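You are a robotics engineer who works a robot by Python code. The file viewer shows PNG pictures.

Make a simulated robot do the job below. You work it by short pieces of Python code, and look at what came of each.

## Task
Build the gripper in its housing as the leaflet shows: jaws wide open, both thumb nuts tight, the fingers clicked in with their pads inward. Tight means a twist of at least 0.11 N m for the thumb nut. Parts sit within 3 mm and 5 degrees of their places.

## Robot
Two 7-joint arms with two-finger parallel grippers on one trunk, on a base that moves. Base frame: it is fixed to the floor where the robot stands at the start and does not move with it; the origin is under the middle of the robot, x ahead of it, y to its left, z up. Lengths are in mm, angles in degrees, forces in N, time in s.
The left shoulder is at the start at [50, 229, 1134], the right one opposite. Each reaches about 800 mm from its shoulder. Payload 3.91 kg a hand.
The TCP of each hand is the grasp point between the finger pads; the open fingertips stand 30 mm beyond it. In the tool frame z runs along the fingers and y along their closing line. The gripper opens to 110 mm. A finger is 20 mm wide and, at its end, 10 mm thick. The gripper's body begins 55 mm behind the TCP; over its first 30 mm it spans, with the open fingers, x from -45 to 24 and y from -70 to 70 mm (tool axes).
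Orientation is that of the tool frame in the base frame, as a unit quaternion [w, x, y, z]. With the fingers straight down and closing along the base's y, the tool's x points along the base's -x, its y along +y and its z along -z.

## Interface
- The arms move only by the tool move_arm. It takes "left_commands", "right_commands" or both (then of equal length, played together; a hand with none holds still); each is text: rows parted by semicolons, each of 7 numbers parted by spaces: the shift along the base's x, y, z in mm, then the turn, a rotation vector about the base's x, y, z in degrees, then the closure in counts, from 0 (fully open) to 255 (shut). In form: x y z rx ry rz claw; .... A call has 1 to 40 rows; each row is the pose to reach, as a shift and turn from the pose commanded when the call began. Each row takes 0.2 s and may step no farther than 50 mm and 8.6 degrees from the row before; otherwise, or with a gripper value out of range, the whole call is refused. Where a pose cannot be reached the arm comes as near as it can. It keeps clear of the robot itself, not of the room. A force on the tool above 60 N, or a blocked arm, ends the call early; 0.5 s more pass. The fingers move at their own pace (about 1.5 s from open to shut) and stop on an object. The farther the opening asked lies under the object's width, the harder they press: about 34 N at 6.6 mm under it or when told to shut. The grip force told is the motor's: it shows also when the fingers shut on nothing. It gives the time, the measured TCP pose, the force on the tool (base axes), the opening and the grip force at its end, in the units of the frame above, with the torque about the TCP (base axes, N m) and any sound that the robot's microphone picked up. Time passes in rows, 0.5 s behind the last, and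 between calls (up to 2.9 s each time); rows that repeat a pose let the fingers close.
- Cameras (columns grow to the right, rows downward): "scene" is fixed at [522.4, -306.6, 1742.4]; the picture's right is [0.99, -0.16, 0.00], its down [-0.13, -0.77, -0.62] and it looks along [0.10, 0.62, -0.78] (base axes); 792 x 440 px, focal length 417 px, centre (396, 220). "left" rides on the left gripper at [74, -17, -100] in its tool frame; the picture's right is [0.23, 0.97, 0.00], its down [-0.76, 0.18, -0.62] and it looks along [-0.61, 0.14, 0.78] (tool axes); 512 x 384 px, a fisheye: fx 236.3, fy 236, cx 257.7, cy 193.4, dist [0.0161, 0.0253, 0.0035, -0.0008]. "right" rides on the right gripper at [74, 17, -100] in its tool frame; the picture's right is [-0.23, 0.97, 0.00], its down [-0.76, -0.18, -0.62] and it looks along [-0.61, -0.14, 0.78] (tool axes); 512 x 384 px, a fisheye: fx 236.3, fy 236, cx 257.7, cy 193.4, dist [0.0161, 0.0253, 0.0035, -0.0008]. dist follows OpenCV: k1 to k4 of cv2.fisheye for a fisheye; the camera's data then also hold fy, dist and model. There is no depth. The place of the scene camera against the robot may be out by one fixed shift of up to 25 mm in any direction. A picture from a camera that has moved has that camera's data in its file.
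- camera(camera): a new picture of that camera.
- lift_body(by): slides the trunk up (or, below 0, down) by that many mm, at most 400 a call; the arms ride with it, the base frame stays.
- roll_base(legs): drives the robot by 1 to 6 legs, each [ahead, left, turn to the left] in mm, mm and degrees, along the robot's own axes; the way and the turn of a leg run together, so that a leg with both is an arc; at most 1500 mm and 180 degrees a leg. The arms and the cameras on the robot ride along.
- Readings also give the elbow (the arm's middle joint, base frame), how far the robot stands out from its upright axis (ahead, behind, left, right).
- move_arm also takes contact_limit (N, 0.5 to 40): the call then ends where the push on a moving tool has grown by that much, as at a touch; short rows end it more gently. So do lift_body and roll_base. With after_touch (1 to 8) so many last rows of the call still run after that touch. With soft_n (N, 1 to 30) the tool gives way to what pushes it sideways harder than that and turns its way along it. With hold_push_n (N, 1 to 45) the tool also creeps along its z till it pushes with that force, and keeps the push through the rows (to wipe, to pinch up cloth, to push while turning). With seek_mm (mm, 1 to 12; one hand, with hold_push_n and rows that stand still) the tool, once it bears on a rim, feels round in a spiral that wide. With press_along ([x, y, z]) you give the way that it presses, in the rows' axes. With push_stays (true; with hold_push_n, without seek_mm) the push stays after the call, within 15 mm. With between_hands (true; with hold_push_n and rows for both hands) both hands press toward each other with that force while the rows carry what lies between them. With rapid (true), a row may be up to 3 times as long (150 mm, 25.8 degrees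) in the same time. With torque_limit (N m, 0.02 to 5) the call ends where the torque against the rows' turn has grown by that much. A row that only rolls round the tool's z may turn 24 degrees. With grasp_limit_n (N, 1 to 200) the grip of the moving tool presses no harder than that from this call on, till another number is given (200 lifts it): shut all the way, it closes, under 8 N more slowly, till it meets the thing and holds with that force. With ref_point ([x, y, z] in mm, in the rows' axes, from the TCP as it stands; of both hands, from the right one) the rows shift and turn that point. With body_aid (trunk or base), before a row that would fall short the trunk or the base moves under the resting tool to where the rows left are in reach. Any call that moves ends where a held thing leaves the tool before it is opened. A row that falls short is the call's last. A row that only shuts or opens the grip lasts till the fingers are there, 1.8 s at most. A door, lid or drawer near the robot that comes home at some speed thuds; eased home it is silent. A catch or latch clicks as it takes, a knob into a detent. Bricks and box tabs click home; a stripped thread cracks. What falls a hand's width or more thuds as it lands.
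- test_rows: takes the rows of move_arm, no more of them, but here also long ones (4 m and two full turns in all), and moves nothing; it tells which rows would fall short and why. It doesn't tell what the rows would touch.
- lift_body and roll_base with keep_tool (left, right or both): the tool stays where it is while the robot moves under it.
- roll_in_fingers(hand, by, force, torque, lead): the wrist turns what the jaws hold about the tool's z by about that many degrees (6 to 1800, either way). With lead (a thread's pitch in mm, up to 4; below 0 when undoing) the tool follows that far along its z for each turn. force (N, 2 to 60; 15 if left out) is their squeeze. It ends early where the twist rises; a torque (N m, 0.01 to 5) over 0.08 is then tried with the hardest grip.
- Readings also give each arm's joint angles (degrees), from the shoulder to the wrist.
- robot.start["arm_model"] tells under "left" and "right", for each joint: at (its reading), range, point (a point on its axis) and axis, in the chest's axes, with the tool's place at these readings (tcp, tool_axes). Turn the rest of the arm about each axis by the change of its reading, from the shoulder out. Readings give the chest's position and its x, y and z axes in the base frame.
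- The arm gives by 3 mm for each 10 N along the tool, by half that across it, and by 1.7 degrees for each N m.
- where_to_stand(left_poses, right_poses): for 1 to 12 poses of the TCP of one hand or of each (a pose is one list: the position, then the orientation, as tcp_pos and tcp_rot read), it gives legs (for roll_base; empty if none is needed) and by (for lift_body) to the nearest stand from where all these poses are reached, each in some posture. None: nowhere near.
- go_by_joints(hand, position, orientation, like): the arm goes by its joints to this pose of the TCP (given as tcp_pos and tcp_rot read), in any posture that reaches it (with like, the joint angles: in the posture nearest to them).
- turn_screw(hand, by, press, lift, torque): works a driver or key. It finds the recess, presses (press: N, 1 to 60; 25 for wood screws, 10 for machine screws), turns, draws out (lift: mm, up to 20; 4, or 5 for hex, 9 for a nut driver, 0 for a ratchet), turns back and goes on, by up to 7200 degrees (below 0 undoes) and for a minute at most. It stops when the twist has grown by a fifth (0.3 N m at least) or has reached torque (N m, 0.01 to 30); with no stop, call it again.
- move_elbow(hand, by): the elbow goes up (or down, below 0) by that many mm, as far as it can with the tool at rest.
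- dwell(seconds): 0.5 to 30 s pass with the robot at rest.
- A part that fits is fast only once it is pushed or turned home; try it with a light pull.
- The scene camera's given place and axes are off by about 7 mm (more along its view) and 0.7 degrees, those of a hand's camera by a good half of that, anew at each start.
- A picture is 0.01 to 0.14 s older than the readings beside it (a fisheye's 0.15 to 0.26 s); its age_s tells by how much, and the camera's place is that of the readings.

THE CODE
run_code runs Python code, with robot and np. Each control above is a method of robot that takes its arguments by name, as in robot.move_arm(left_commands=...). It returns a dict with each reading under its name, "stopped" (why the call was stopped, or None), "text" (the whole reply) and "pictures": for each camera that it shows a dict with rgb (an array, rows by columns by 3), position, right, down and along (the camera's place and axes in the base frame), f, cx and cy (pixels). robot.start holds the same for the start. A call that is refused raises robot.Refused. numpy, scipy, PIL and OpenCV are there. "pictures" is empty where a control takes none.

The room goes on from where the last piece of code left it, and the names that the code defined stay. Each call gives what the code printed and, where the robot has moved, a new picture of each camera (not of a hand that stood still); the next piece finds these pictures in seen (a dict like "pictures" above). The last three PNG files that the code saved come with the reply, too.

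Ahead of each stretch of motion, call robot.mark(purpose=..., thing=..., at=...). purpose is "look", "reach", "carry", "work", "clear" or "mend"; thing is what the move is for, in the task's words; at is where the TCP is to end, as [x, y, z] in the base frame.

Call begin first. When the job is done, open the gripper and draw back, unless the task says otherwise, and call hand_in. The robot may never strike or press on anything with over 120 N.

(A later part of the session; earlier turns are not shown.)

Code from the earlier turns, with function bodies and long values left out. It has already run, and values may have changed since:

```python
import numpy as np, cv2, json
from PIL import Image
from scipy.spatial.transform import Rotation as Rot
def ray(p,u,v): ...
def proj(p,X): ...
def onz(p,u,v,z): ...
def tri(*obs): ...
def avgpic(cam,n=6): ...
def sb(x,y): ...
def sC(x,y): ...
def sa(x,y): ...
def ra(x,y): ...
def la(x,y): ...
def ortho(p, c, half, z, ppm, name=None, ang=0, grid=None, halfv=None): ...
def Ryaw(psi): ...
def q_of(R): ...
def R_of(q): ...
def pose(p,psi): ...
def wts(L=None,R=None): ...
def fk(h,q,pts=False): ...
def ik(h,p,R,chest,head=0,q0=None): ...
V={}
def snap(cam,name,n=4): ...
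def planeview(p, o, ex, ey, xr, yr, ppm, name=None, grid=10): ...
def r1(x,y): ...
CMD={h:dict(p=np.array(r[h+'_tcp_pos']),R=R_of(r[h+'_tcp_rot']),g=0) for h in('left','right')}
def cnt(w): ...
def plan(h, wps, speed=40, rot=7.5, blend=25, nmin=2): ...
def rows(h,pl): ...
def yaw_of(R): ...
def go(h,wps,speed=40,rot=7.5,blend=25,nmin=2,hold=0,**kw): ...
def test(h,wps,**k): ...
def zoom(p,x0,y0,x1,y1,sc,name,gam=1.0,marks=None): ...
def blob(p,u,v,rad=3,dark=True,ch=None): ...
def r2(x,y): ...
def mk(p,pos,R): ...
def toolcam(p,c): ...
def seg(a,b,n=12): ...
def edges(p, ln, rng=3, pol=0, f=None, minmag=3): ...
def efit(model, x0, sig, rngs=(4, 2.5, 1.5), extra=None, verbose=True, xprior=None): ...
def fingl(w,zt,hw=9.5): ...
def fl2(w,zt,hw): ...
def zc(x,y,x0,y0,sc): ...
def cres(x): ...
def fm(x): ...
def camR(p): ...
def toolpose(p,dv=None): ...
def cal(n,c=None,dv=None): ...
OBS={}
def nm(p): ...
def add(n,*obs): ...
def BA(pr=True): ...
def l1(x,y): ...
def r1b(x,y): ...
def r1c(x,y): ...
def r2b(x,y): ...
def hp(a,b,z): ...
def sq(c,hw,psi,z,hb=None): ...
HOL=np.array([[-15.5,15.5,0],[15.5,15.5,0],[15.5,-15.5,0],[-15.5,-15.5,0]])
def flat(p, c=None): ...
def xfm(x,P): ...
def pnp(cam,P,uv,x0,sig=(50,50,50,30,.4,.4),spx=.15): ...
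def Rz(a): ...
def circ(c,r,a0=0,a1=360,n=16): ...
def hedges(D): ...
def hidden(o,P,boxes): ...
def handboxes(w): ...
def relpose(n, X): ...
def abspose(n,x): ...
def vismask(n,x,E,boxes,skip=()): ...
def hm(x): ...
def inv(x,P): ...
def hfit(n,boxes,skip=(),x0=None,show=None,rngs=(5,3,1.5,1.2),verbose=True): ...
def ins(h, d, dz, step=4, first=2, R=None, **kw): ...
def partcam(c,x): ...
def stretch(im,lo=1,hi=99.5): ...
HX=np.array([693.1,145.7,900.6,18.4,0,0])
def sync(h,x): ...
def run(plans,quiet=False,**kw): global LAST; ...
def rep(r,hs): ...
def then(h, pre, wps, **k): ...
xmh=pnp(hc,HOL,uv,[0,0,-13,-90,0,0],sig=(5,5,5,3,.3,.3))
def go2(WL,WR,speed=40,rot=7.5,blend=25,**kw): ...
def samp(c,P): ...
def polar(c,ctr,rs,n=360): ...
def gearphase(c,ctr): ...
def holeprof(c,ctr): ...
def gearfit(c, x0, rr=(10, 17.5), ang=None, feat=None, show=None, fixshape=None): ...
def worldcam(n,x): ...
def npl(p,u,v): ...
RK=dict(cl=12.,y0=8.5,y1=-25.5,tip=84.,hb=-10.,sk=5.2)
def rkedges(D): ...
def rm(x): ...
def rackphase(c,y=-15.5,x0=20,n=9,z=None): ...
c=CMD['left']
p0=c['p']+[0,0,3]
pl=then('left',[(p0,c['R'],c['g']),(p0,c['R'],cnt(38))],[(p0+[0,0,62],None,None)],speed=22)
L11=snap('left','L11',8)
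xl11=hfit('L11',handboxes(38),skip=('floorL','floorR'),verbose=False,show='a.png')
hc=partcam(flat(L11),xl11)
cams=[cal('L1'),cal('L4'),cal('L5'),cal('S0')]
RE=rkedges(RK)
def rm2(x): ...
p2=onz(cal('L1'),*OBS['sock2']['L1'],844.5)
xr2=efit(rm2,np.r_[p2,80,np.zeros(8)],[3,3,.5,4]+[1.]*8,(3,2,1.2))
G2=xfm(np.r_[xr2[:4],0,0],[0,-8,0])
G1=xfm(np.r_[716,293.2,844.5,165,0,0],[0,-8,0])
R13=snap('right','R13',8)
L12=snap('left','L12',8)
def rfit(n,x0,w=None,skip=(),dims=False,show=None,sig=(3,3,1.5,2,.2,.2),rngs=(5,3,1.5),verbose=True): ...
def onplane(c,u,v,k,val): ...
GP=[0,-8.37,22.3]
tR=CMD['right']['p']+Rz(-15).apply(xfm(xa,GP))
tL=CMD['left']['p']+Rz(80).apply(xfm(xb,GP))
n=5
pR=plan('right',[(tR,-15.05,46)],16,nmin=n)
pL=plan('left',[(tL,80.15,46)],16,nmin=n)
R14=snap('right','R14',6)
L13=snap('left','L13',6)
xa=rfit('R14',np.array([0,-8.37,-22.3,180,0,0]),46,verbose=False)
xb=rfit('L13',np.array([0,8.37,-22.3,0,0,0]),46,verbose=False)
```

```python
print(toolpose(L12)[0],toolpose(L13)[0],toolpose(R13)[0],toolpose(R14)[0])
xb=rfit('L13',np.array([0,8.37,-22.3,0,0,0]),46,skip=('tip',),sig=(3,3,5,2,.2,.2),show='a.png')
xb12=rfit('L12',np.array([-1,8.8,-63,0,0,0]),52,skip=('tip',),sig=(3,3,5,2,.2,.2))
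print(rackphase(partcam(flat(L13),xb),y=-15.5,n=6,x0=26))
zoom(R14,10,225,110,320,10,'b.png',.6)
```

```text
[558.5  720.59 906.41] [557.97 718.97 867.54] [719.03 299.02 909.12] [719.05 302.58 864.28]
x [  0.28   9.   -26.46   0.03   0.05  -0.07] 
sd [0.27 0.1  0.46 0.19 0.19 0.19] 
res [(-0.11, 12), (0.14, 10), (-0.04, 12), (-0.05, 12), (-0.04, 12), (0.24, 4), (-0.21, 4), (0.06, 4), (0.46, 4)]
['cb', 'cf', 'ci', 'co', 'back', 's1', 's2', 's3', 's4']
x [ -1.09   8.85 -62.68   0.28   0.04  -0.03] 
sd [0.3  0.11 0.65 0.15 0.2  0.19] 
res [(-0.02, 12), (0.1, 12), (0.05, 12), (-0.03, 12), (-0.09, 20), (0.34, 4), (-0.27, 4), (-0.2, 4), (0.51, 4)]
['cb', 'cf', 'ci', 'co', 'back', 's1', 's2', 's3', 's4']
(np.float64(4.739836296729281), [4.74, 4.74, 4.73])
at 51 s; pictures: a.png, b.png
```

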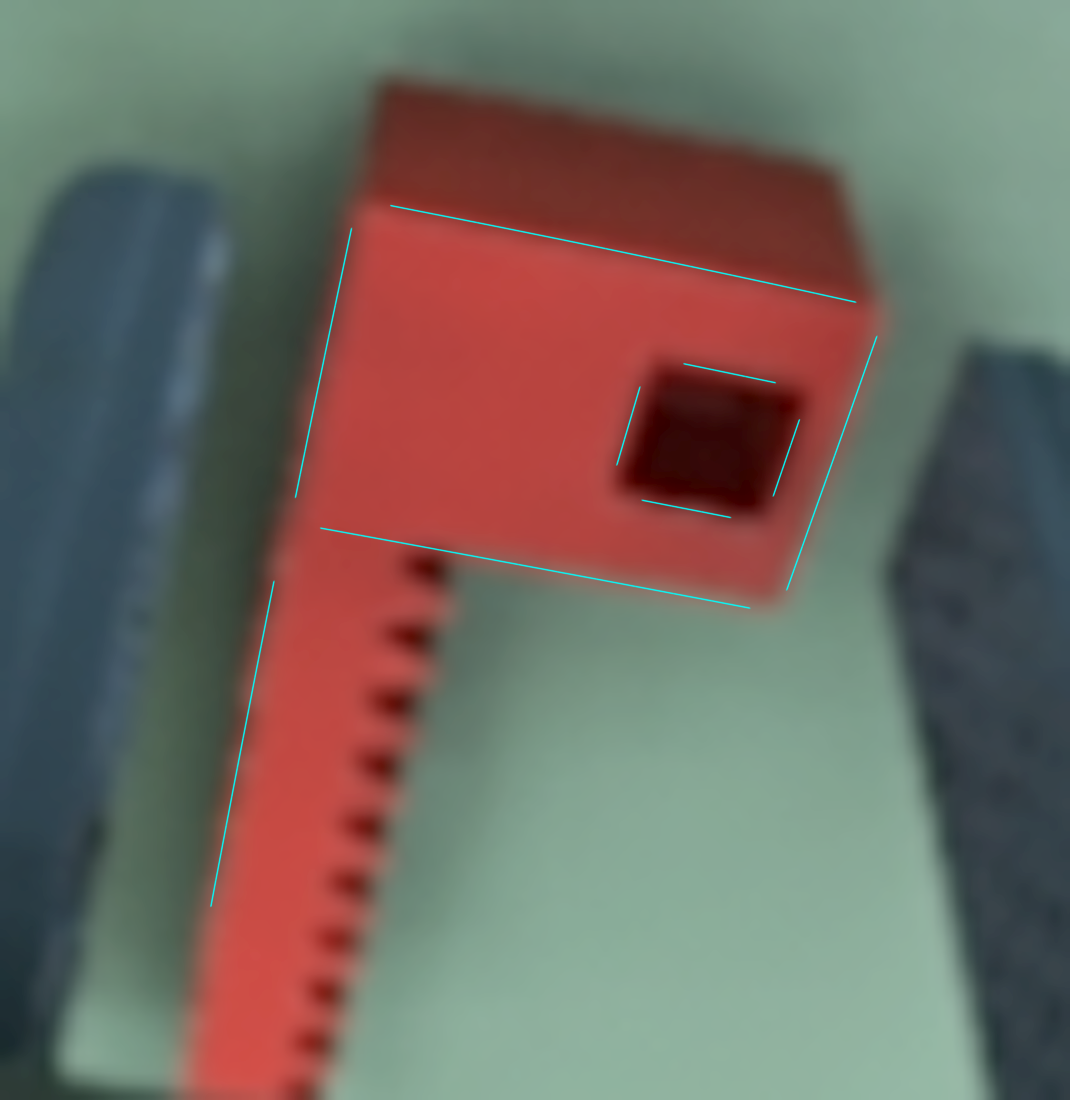

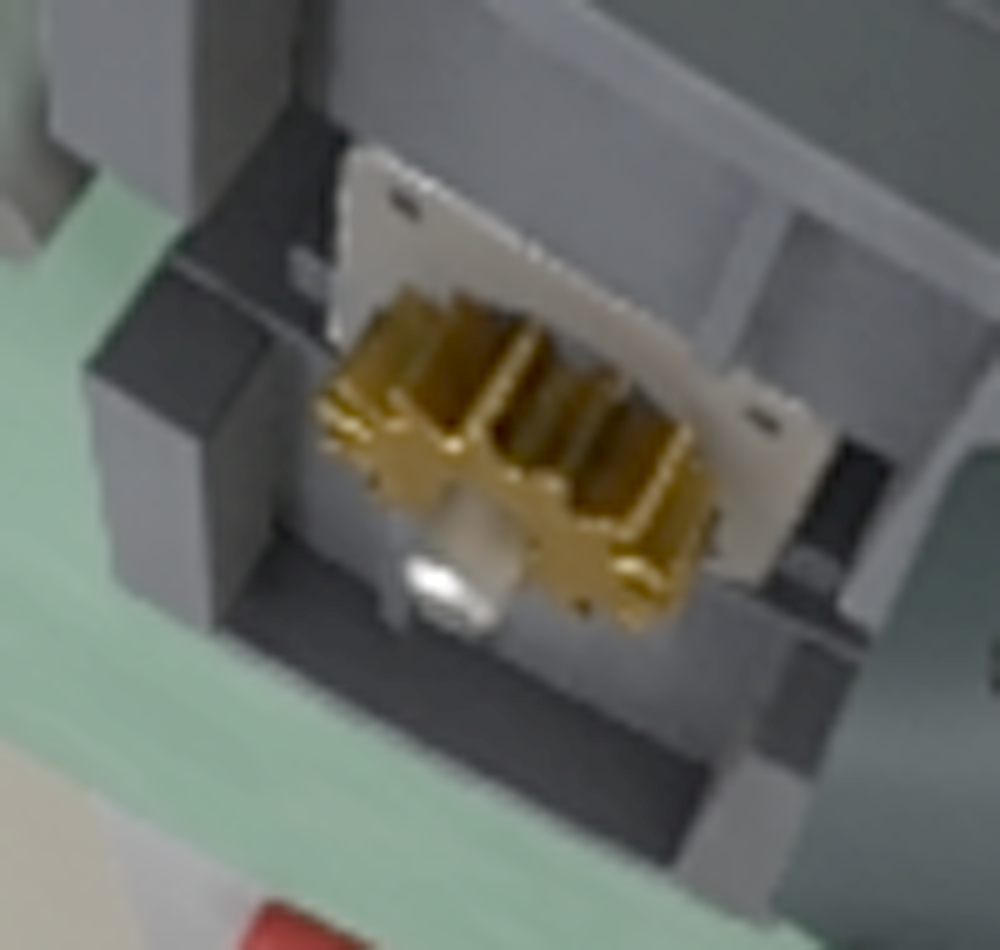

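```python
cL=CMD['left'];cR=CMD['right'];pL=cL['p']+[0,0,-2.8]+Rz(80).apply([0,0.4,0])
r=run({'left':[(pL,cL['R'],cL['g'])]*2+[(pL,cL['R'],cnt(25))],'right':[(cR['p'],cR['R'],cR['g'])]*2+[(cR['p'],cR['R'],cnt(25))]})
R15=snap('right','R15',6);L14=snap('left','L14',6)
xa=rfit('R15',np.array([0,-8.37,-22.8,180,0,0]),34,skip=('ci','co'),show='a.png');xb=rfit('L14',np.array([0,8.37,-23,0,0,0]),34,skip=('tip',),show='b.png')
```

```text
left tcp [556.1, 717.8, 862.9] ypr [80.02  0.01  0.16] cmd [556.03 716.43 865.33] [80.15  0.    0.  ] 
  F [-0.3, 0.1, 0.2] M [0.02, 0.02, -0.01] w 32.8 gf 33.4 q [77.0, 106.5, -95.7, 105.3, 88.8, -71.6, 78.7]
right tcp [717.7, 303.1, 864.0] ypr [-15.29   0.08  -0.24] cmd [718.02 303.21 867.26] [-15.05   0.     0.  ] 
  F [0.4, -1.0, 0.3] M [0.0, -0.01, 0.0] w 32.9 gf 27.9 q [89.5, -13.6, -105.9, 65.2, -83.7, 75.8, -86.6]
  t 52.9 | left_mean force: [0.04, 0.13, 0.03] | right_mean force: [-0.12, -0.18, 0.54] | left joints allow a turn about the tool's z of: [250.0, -90.0] | right joints allow a turn about the tool's z of: [260.0, -80.0] | chest position: [291.8, 159.2, 1134.7]
x [  0.16  -8.33 -21.2  180.03   0.01  -0.03] 
sd [0.12 0.1  0.2  0.12 0.18 0.19] 
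res [(0.04, 12), (-0.05, 12), (-0.0, 20), (-0.0, 4), (-0.01, 4), (-0.01, 4), (0.26, 4), (-0.19, 4)]
['cb', 'cf', 'back', 'tip', 's1', 's2', 's3', 's4']
x [  1.16   8.65 -21.95   0.04  -0.03  -0.02] 
sd [0.32 0.13 0.53 0.45 0.19 0.2 ] 
res [(0.1, 12), (-0.12, 11), (-0.03, 12), (0.19, 7), (-0.14, 4), (-0.27, 4), (0.05, 4), (0.09, 4)]
['cb', 'cf', 'ci', 'co', 's1', 's2', 's3', 's4']
at 53 s; pictures: scene, right, left, a.png, b.png
```

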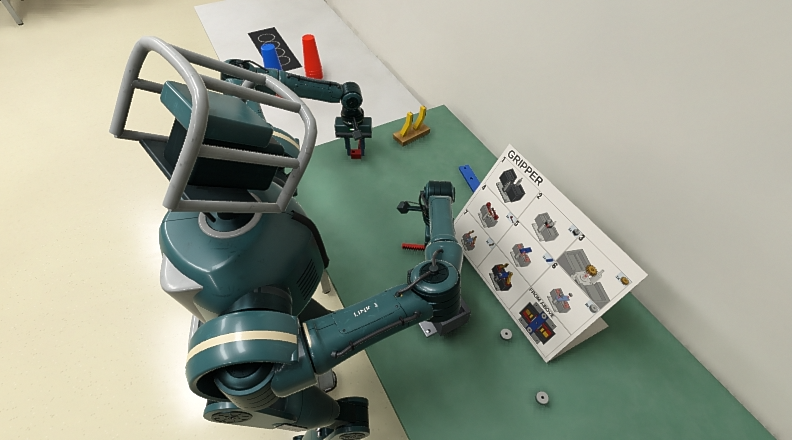

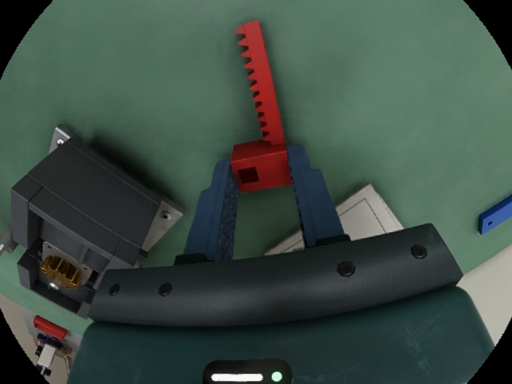

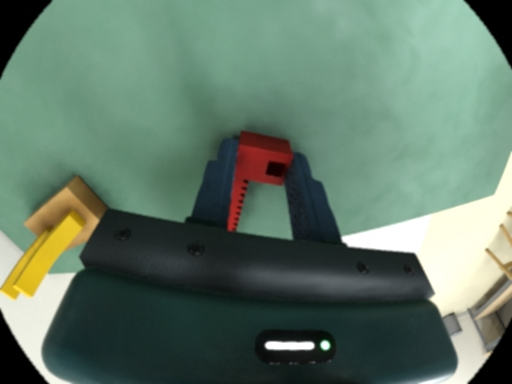

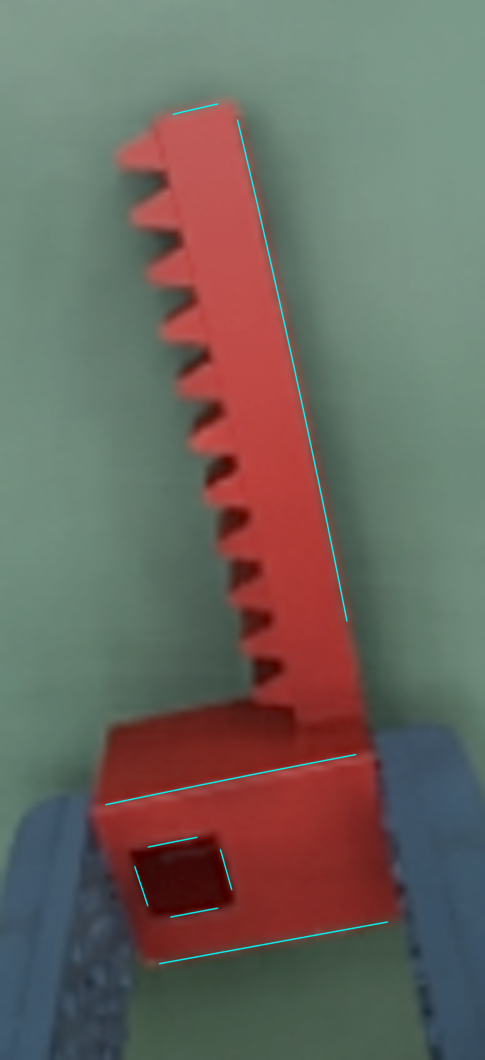

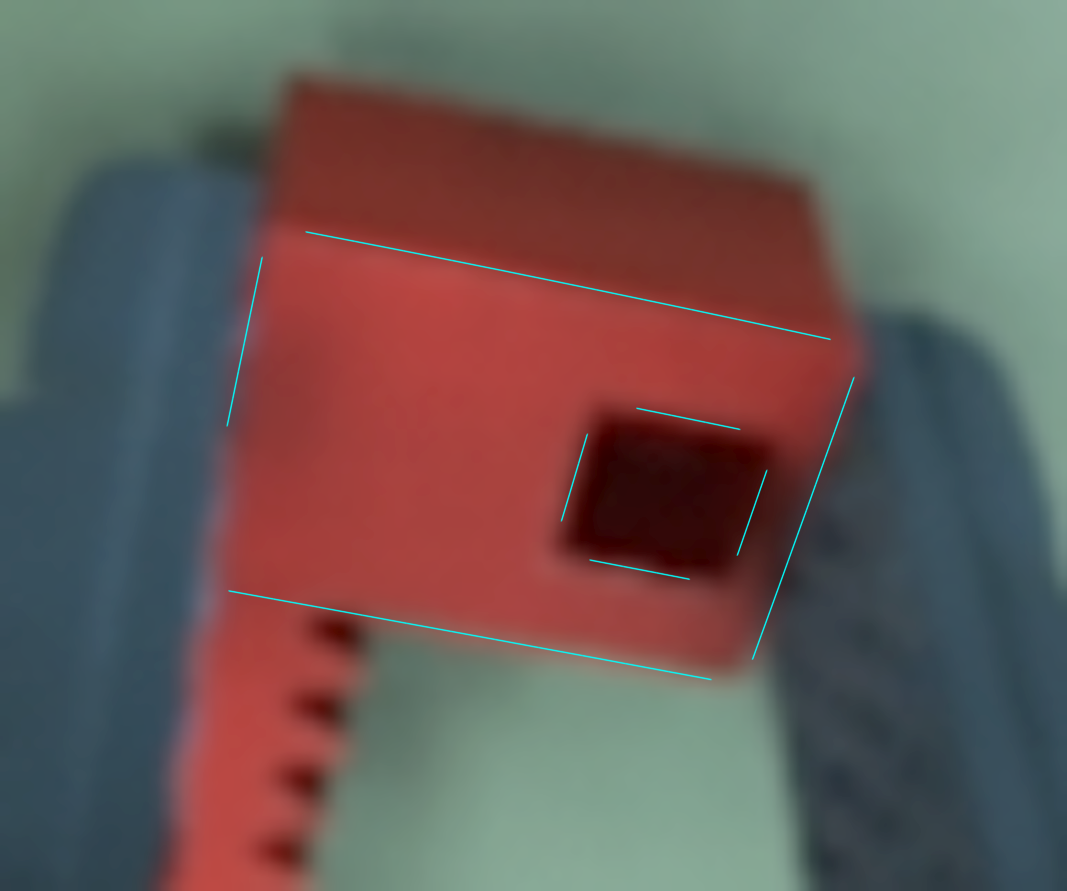

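```python
cL=CMD['left'];cR=CMD['right'];tR=xfm(HX,[8.3,-58.2,48])
robot.mark(purpose="carry",thing="first rack",at=xfm(HX,[8.3,-58.2,30]).round(1).tolist())
r=go2([(cL['p']+[0,0,50],None,None),([570,680,980],60,None),([620,440,990],-71.6,None)],
      [(cR['p']+[0,0,40],None,None),(cR['p']+[-3,-5,122],-22,None),(tR+[0,0,45],-71.6,None),(tR,-71.6,None)],speed=32,rot=8,blend=20)
R16=snap('right','R16',8)
RB=[([-13,-18,-43],[13,18,-20]),([-84,2,-43],[0,18,-30])]
x16=hfit('R16',handboxes(33)+RB,skip=('floorL','floorR','endL','iendL','outFL','inFL','outNL','inNL'),show='a.png')
xa=rfit('R16',xa,34,skip=('ci','co'),show='b.png',sig=(3,3,1.5,2,1,.3),rngs=(2,1.5))
```

```text
left tcp [620.5, 440.7, 985.6] ypr [-71.45  -0.04  -0.25] cmd [620. 440. 990.] [-71.6   0.    0. ] 
  F [0.1, 0.5, -0.5] M [-0.02, -0.01, 0.0] w 32.8 gf 33.2 q [85.2, 73.6, -75.5, 131.3, 95.6, -98.3, -13.7]
right tcp [718.6, 94.7, 947.2] ypr [-71.61  -0.2   -0.28] cmd [719.35  93.1  948.6 ] [-71.6   0.    0. ] 
  F [-0.6, -0.5, -0.7] M [0.0, 0.02, -0.01] w 32.9 gf 27.7 q [103.5, 25.6, -105.8, 103.2, -80.1, 78.1, -33.4]
  t 57.9 | left joints allow a turn about the tool's z of: [150.0, -180.0] | right joints allow a turn about the tool's z of: [210.0, -140.0] | chest position: [291.9, 159.2, 1134.7]
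x [-58.76  -7.32 -48.13  90.03  -0.25   0.36] 
sd [0.07 0.08 0.21 0.08 0.19 0.18] 
res [(0.3, 5), (0.03, 4), (-0.27, 10), (-0.03, 4), (-0.0, 5), (0.22, 13), (-0.44, 8), (0.13, 5), (-0.04, 16), (-0.05, 16)]
['gapFL', 'gapNL', 'outFR', 'inFR', 'gapFR', 'outNR', 'inNR', 'gapNR', 'postF', 'postN']
housing abs [693.21 145.41 899.61  18.4   -0.08   0.11]  TCP in housing [  7.5  -58.46  48.47]
x [  0.17  -8.43 -21.41 179.9   -0.04  -0.01] 
sd [0.13 0.11 0.22 0.12 0.42 0.28] 
res [(-0.05, 12), (-0.09, 12), (0.01, 20), (0.03, 4), (0.16, 4), (0.2, 4), (0.37, 4), (-0.08, 4)]
['cb', 'cf', 'back', 'tip', 's1', 's2', 's3', 's4']
at 58 s; pictures: scene, right, left, a.png, b.png
```

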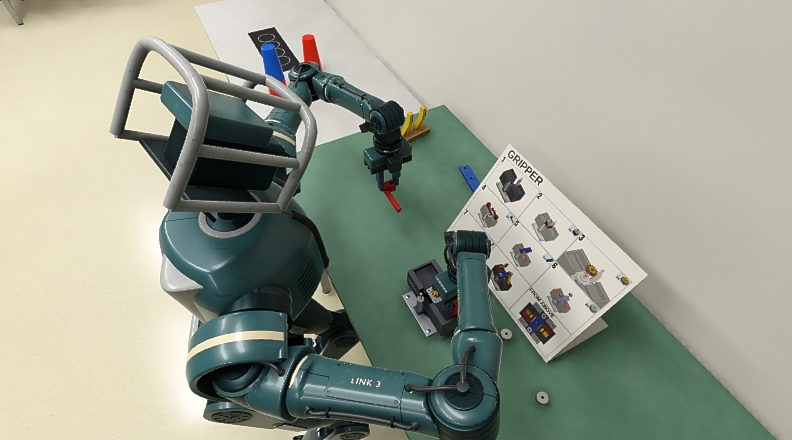

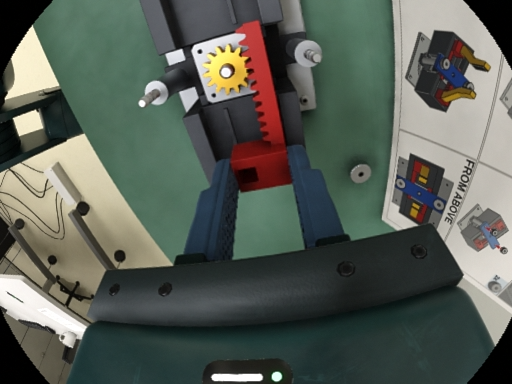

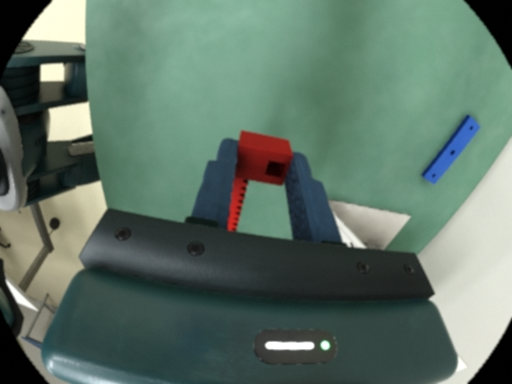

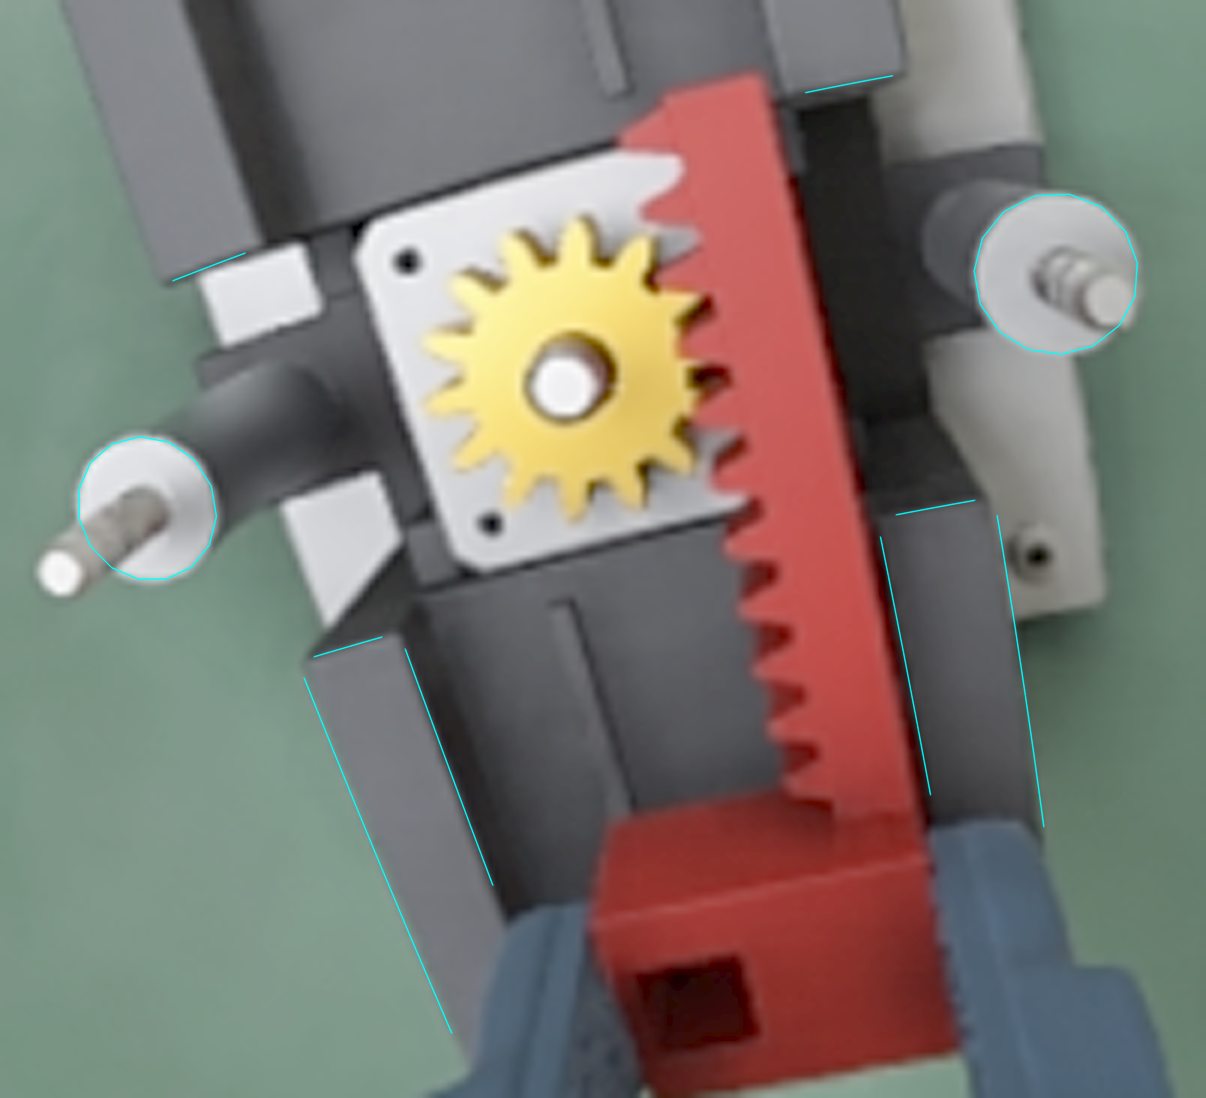

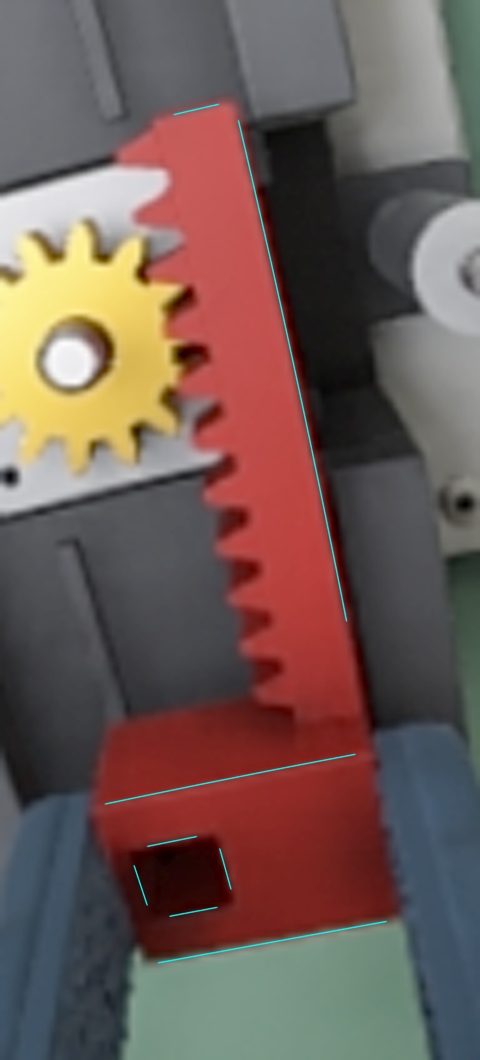

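```python
def comp(xh,xp):
    # pose xp (hand frame) expressed in the housing frame
    return np.r_[inv(xh,xp[:3]),(Rot.from_euler('ZYX',xh[3:6],degrees=True).inv()*Rot.from_euler('ZYX',xp[3:6],degrees=True)).as_euler('ZYX',degrees=True)]
SK=('floorL','floorR','endL','iendL')
x16=hfit('R16',handboxes(33)+RB,skip=SK,x0=x16,verbose=False,rngs=(2,1.2))
hc=partcam(flat(R16),x16);g=gearfit(hc,[0,0,-0.6,-3],ang=lambda X,Y:X<9)
print('rack in housing',comp(x16,xa));print(rackphase(partcam(flat(R16),xa),y=-14.5,x0=25,n=9),rackphase(partcam(flat(R15),xa),y=-14.5,x0=25,n=9))
for P in xfm(xmh,HOL):
    if P[0]<0: print(P,onz(hc,*blob(R16,*proj(hc,P),3)[1:],P[2]))
zr=comp(x16,xa)[2]-10
a=planeview(hc,[0,0,-.6],[1,0,0],[0,-1,0],(-30,30),(-30,50),11,None,5);b=planeview(hc,[0,0,zr],[1,0,0],[0,-1,0],(-30,30),(-30,50),11,None,5)
Image.fromarray(np.hstack([a,b])).save('a.png')
```

```text
housing abs [693.22 145.42 899.62  18.38  -0.17   0.16]  TCP in housing [  7.58 -58.42  48.5 ]
gear [ 0.03 -0.04 -3.34 15.41 11.33  0.9   1.83  0.73]
rack in housing [ -0.97 -58.74  27.14  89.89   0.38   0.33]
(np.float64(4.207504052183387), [4.25, 4.36, 4.06]) (np.float64(4.181262165880266), [4.28, 4.26, 4.07])
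[-15.91 -15.29 -12.65] [-15.69 -15.73 -12.65]
[-15.9   15.71 -12.64] [-15.72  15.27 -12.64]
at 58 s; pictures: a.png
```

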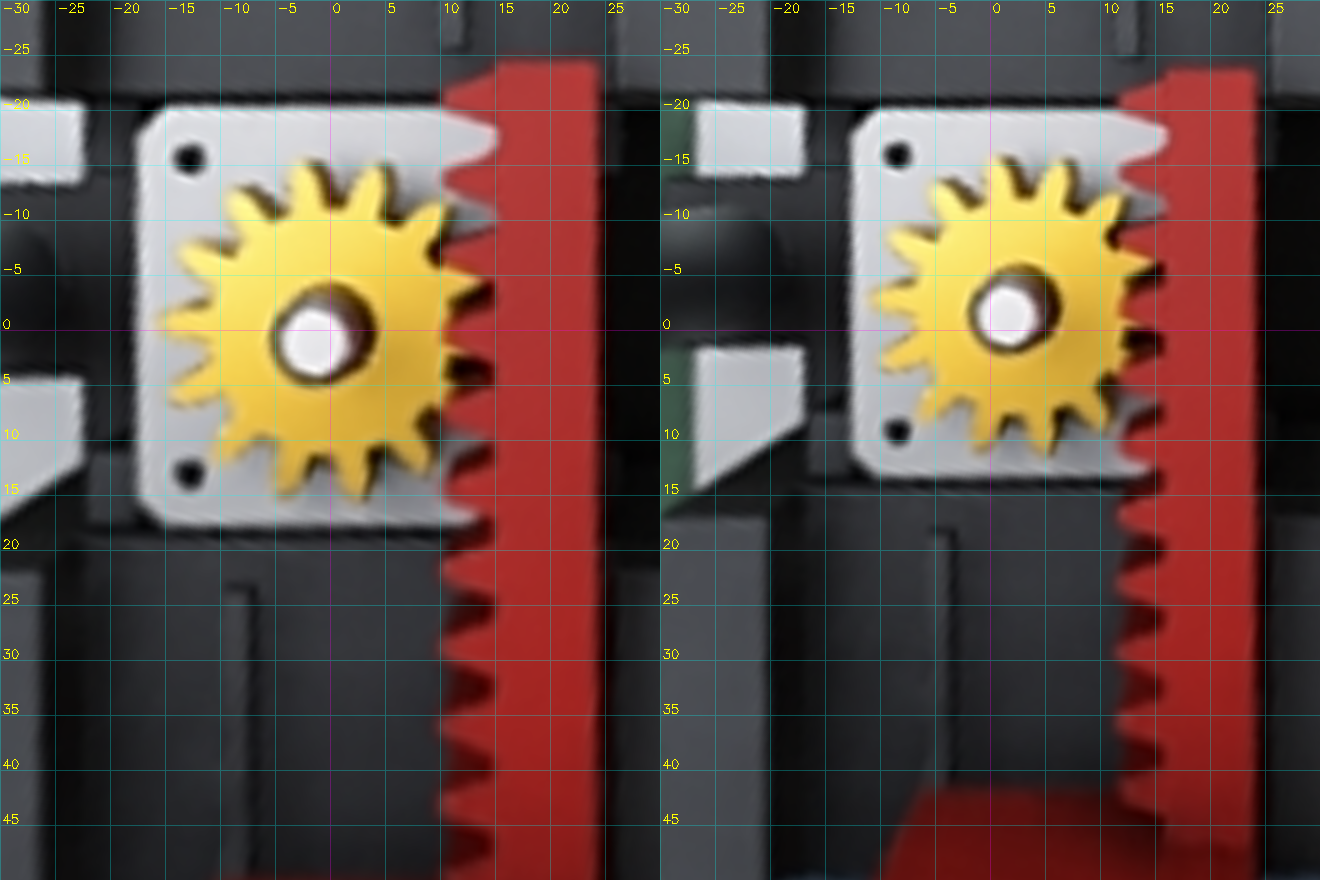

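```python
def rkerr(xh,xp,tgt,sg):
    # errors at the carriage's and the mesh's underside
    A=inv(xh,xfm(xp,[0,0,-20]));B=inv(xh,xfm(xp,[57.6,0,-20]));print('under carriage',A,'under mesh',B)
    return np.array([(A[0]+B[0])/2-tgt[0],B[1]-tgt[1],min(A[2],B[2])])
e=rkerr(x16,xa,(0.25,-0.86),1);sync('right',x16)
r=go('right',[(CMD['right']['p']+Rz(18.4).apply([-e[0],-e[1],1.8-e[2]]),None,None)],speed=10,hold=1)
R17=snap('right','R17',6);x17=hfit('R17',handboxes(33)+RB,skip=SK,verbose=False);e=rkerr(x17,xa,(0.25,-0.86),1);print(e,comp(x17,xa))
g=gearfit(partcam(flat(R17),x17),[0,0,-0.6,-3],ang=lambda X,Y:X<9)
```

```text
under carriage [ -1.09 -58.87   7.14] under mesh [-0.98 -1.27  6.77]
right tcp [719.8, 93.4, 941.2] ypr [-71.61  -0.2   -0.28] cmd [719.82  93.46 944.13] [-71.6   0.    0. ] 
  F [-0.8, 0.1, -0.3] M [-0.01, 0.0, 0.0] w 32.9 gf 28.0 q [102.9, 25.5, -106.1, 102.8, -80.7, 77.6, -33.5]
  t 58.8 | right joints allow a turn about the tool's z of: [210.0, -140.0] | chest position: [291.7, 159.2, 1134.7]
housing abs [692.92 144.96 899.06  18.45  -0.08   0.03]  TCP in housing [  9.02 -59.21  43.75]
under carriage [  0.4  -59.52   2.39] under mesh [ 0.52 -1.92  2.21]
[ 0.21 -1.06  2.21] [  0.49 -59.46  22.39  89.88   0.18   0.26]
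gear [ 0.02 -0.06 -3.35 15.4  11.3   0.89  1.81  0.71]
at 59 s; pictures: scene, right
```

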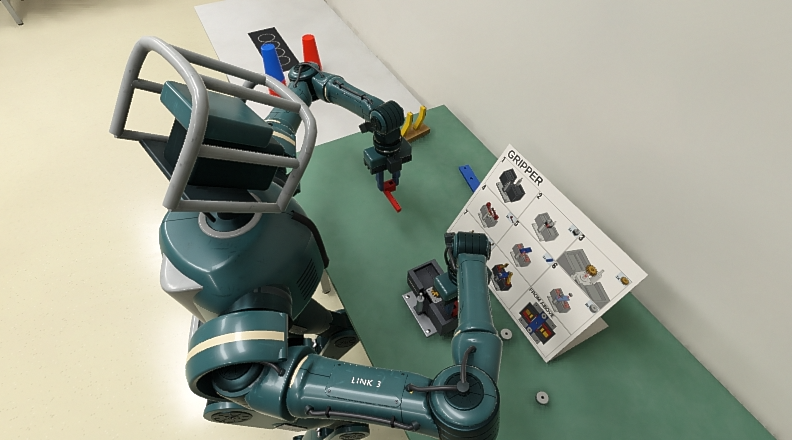

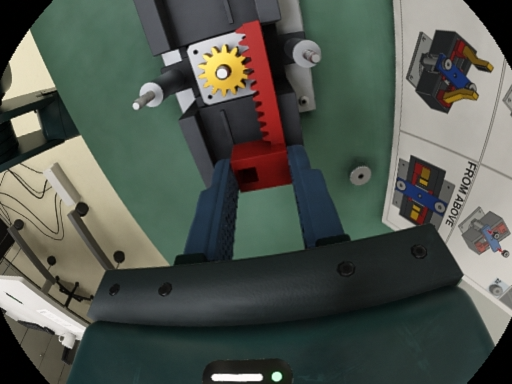

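```python
sync('right',x17)
r=go('right',[(CMD['right']['p']+Rz(18.4).apply([-e[0],-e[1]*0.9,-1.2]),None,None)],speed=10)
R18=snap('right','R18',6);x18=hfit('R18',handboxes(33)+RB,skip=SK,verbose=False);e=rkerr(x18,xa,(0.25,-0.86),1);print(e,comp(x18,xa))
if abs(e[0])<.35 and abs(e[1])<.3:
    sync('right',x18)
    r=ins('right',np.zeros(3),-15.5,step=2,first=0,contact_limit=2.5)
    R19=snap('right','R19',6);x19=hfit('R19',handboxes(33)+RB,skip=SK+('inFR','inFL'),verbose=False,show='a.png')
    xa2=rfit('R19',xa,34,skip=('ci','co'),sig=(3,3,1.5,2,3,.3),rngs=(3,1.5),verbose=False);print(xa2,comp(x19,xa2));rkerr(x19,xa2,(0.25,-0.86),1)
```

```text
right tcp [720.3, 95.8, 940.5] ypr [-71.61  -0.27  -0.37] cmd [719.85  93.2  943.15] [-71.6   0.    0. ] 
  F [-0.4, -0.7, -0.9] M [-0.05, -0.01, 0.01] w 32.9 gf 27.6 q [102.7, 25.1, -106.1, 102.7, -80.8, 77.6, -33.4]
  t 59.9 | right joints allow a turn about the tool's z of: [210.0, -140.0] | chest position: [291.7, 159.2, 1134.7]
housing abs [694.11 146.42 900.17  18.43  -0.08   0.01]  TCP in housing [  9.07 -58.31  41.27]
under carriage [  0.42 -58.63  -0.09] under mesh [ 0.54 -1.03 -0.28]
[ 0.23 -0.17 -0.28] [  0.52 -58.56  19.91  89.88   0.19   0.3 ]
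right tcp [719.4, 95.7, 929.7] ypr [-71.61  -0.2   -0.28] cmd [720.11  93.23 929.67] [-71.6   0.    0. ] 
  F [0.4, 0.5, 0.0] M [0.01, 0.03, -0.01] w 32.9 gf 27.8 q [101.7, 25.0, -106.6, 102.7, -81.9, 76.7, -33.0]
  t 61.6 | right joints allow a turn about the tool's z of: [220.0, -140.0] | chest position: [291.7, 159.2, 1134.7] | stopped in row 6 (right hand): the force on the tool changed by as much as was asked; the commanded pose now lies on the row's line, as far along as the tool got
housing abs [693.31 145.29 901.16  18.41  -0.14   0.01]  TCP in housing [  8.89 -57.05  31.6 ]
[  0.06  -8.41 -21.02 179.94   0.56  -0.05] [  0.37 -57.17  10.63  89.96   0.74   0.25]
under carriage [  0.29 -57.43  -9.37] under mesh [  0.32   0.16 -10.12]
at 62 s; pictures: scene, right, a.png
```

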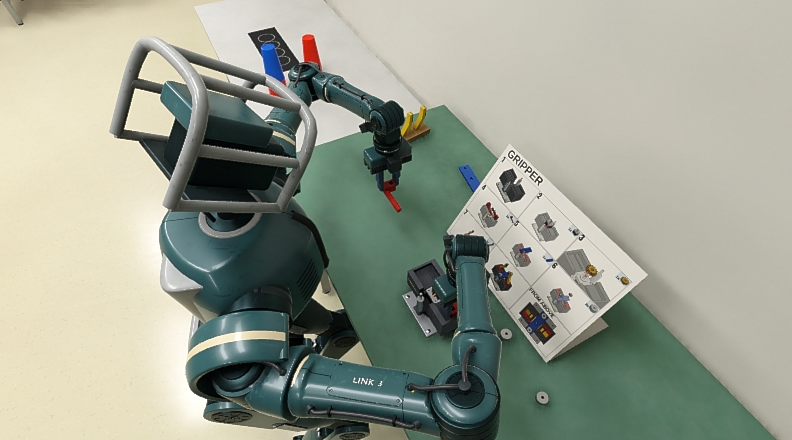

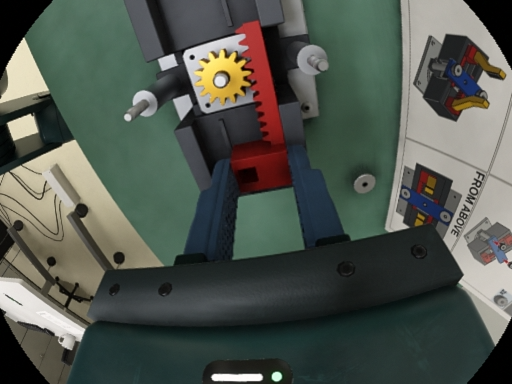

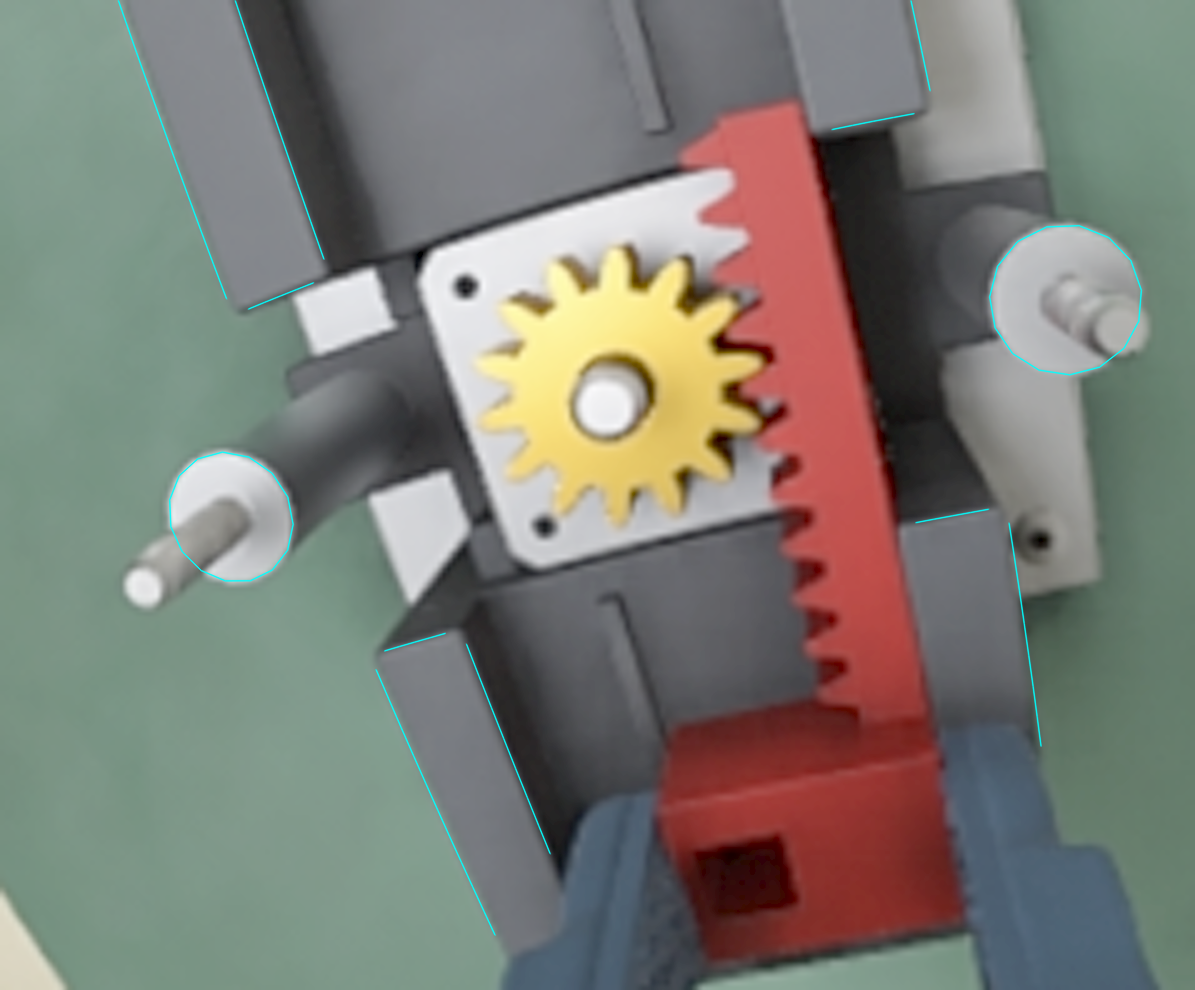

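```python
sync('right',x19)
r=ins('right',Rz(18.4).apply([0,-1.3,0]),-4,step=1,first=1,contact_limit=4)
R20=snap('right','R20',6);x20=hfit('R20',handboxes(33)+RB,skip=SK+('inFR','inFL'),verbose=False,show='a.png')
xa2=rfit('R20',xa,34,skip=('ci','co'),sig=(3,3,1.5,2,3,.3),rngs=(3,1.5),verbose=False);print(xa2,comp(x20,xa2));rkerr(x20,xa2,(0.25,-0.86),1)
```

```text
right tcp [719.8, 94.5, 931.7] ypr [-71.61  -0.2   -0.28] cmd [719.54  94.38 932.2 ] [-71.6   0.    0. ] 
  F [-0.7, -0.8, 0.8] M [0.01, 0.0, 0.0] w 32.9 gf 27.8 q [101.7, 25.2, -106.6, 102.8, -81.9, 76.8, -33.2]
  t 63.1 | right joints allow a turn about the tool's z of: [210.0, -140.0] | chest position: [291.8, 159.2, 1134.7] | stopped in row 5 (right hand): the force on the tool changed by as much as was asked; the commanded pose now lies on the row's line, as far along as the tool got
housing abs [692.92 146.78 902.14  18.49  -0.15   0.06]  TCP in housing [  9.02 -58.37  31.5 ]
[ -0.58  -8.17 -19.27 180.16   3.48  -0.08] [  0.75 -57.85  12.27  90.17   3.66   0.24]
under carriage [  0.67 -59.12  -7.68] under mesh [  0.51  -1.64 -11.36]
at 63 s; pictures: scene, a.png
```

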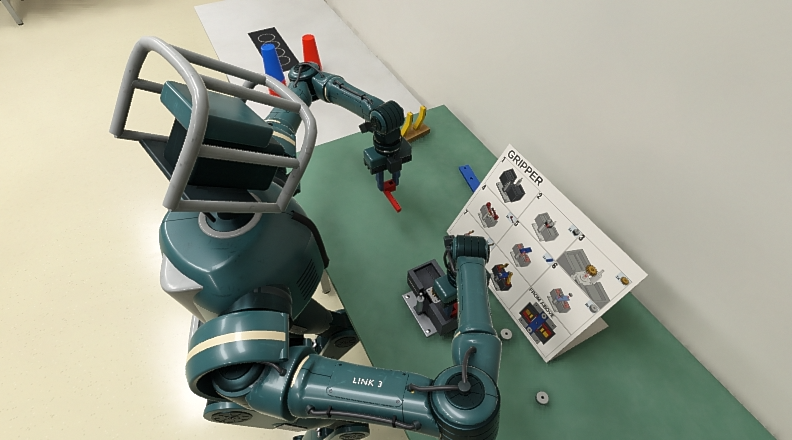

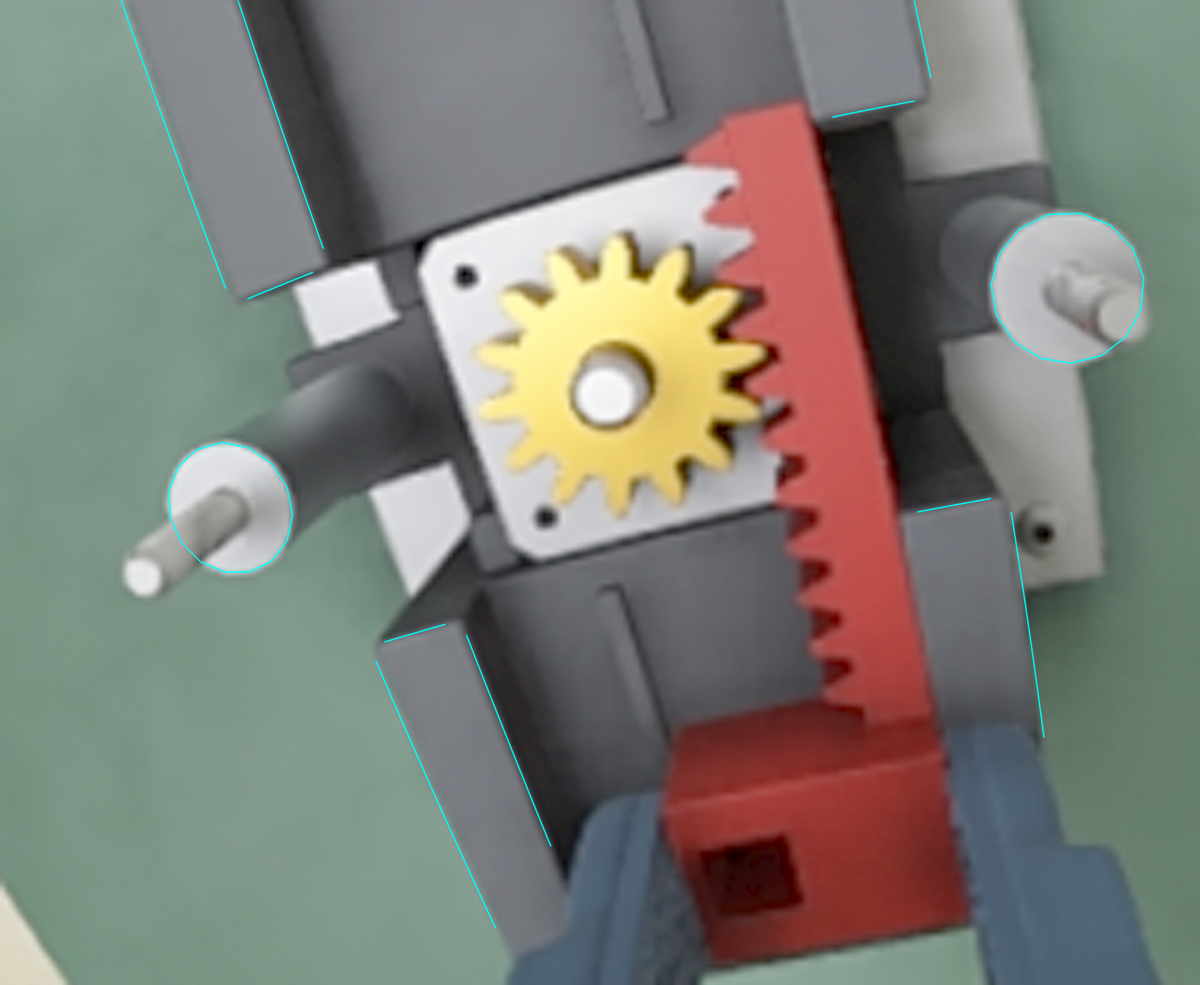

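```python
print('carriage moved in fingers:',np.abs(R20['rgb'][140:190,236:288].astype(float)-R18['rgb'][140:190,236:288]).mean())
robot.mark(purpose="clear",thing="first rack",at=[720,94,990])
c=CMD['right'];r=run({'right':[(c['p'],c['R'],cnt(40))]})
R21=snap('right','R21',6);x21=hfit('R21',handboxes(40)+RB,skip=SK+('inFR','inFL'),verbose=False,show='a.png')
xa3=rfit('R21',xa-[0,0,3,0,0,0],38,sig=(3,3,3,2,.5,3),rngs=(4,2,1.5),show='b.png');print(comp(x21,xa3));rkerr(x21,xa3,(0.25,-0.86),1)
g=gearfit(partcam(flat(R21),x21),[0,0,-0.6,-3],ang=lambda X,Y:X<8)
```

```text
carriage moved in fingers: 4.143205128205128
right tcp [719.8, 94.4, 931.7] ypr [-71.61  -0.2   -0.28] cmd [719.54  94.38 932.2 ] [-71.6   0.    0. ] 
  F [0.8, -0.2, -0.9] M [-0.01, 0.0, -0.01] w 39.8 gf 0.1 q [101.7, 25.2, -106.6, 102.8, -81.9, 76.8, -33.2]
  t 63.6 | left_mean force: [-0.45, -0.01, 0.05] | right_mean force: [0.0, 0.03, -0.17] | right joints allow a turn about the tool's z of: [210.0, -140.0] | chest position: [291.8, 159.2, 1134.7]
housing abs [692.91 146.78 902.15  18.51  -0.13   0.04]  TCP in housing [  8.99 -58.38  31.48]
x [  0.2   -8.48 -21.23 180.17   0.43  -1.82] 
sd [0.12 0.07 0.25 0.14 0.41 0.84] 
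res [(1.45, 9), (-0.19, 12), (-0.08, 12), (0.12, 12), (0.0, 20), (-0.03, 4), (0.03, 4), (-0.07, 4), (0.21, 4), (-0.32, 4)]
['cb', 'cf', 'ci', 'co', 'back', 'tip', 's1', 's2', 's3', 's4']
[  0.4  -58.63  10.3   90.13   0.6   -1.52]
under carriage [  0.93 -58.84  -9.69] under mesh [  0.8   -1.24 -10.29]
gear [-0.03  0.23 -2.76 15.44 11.3   0.87  1.81  0.66]
at 64 s; pictures: scene, right, a.png, b.png
```

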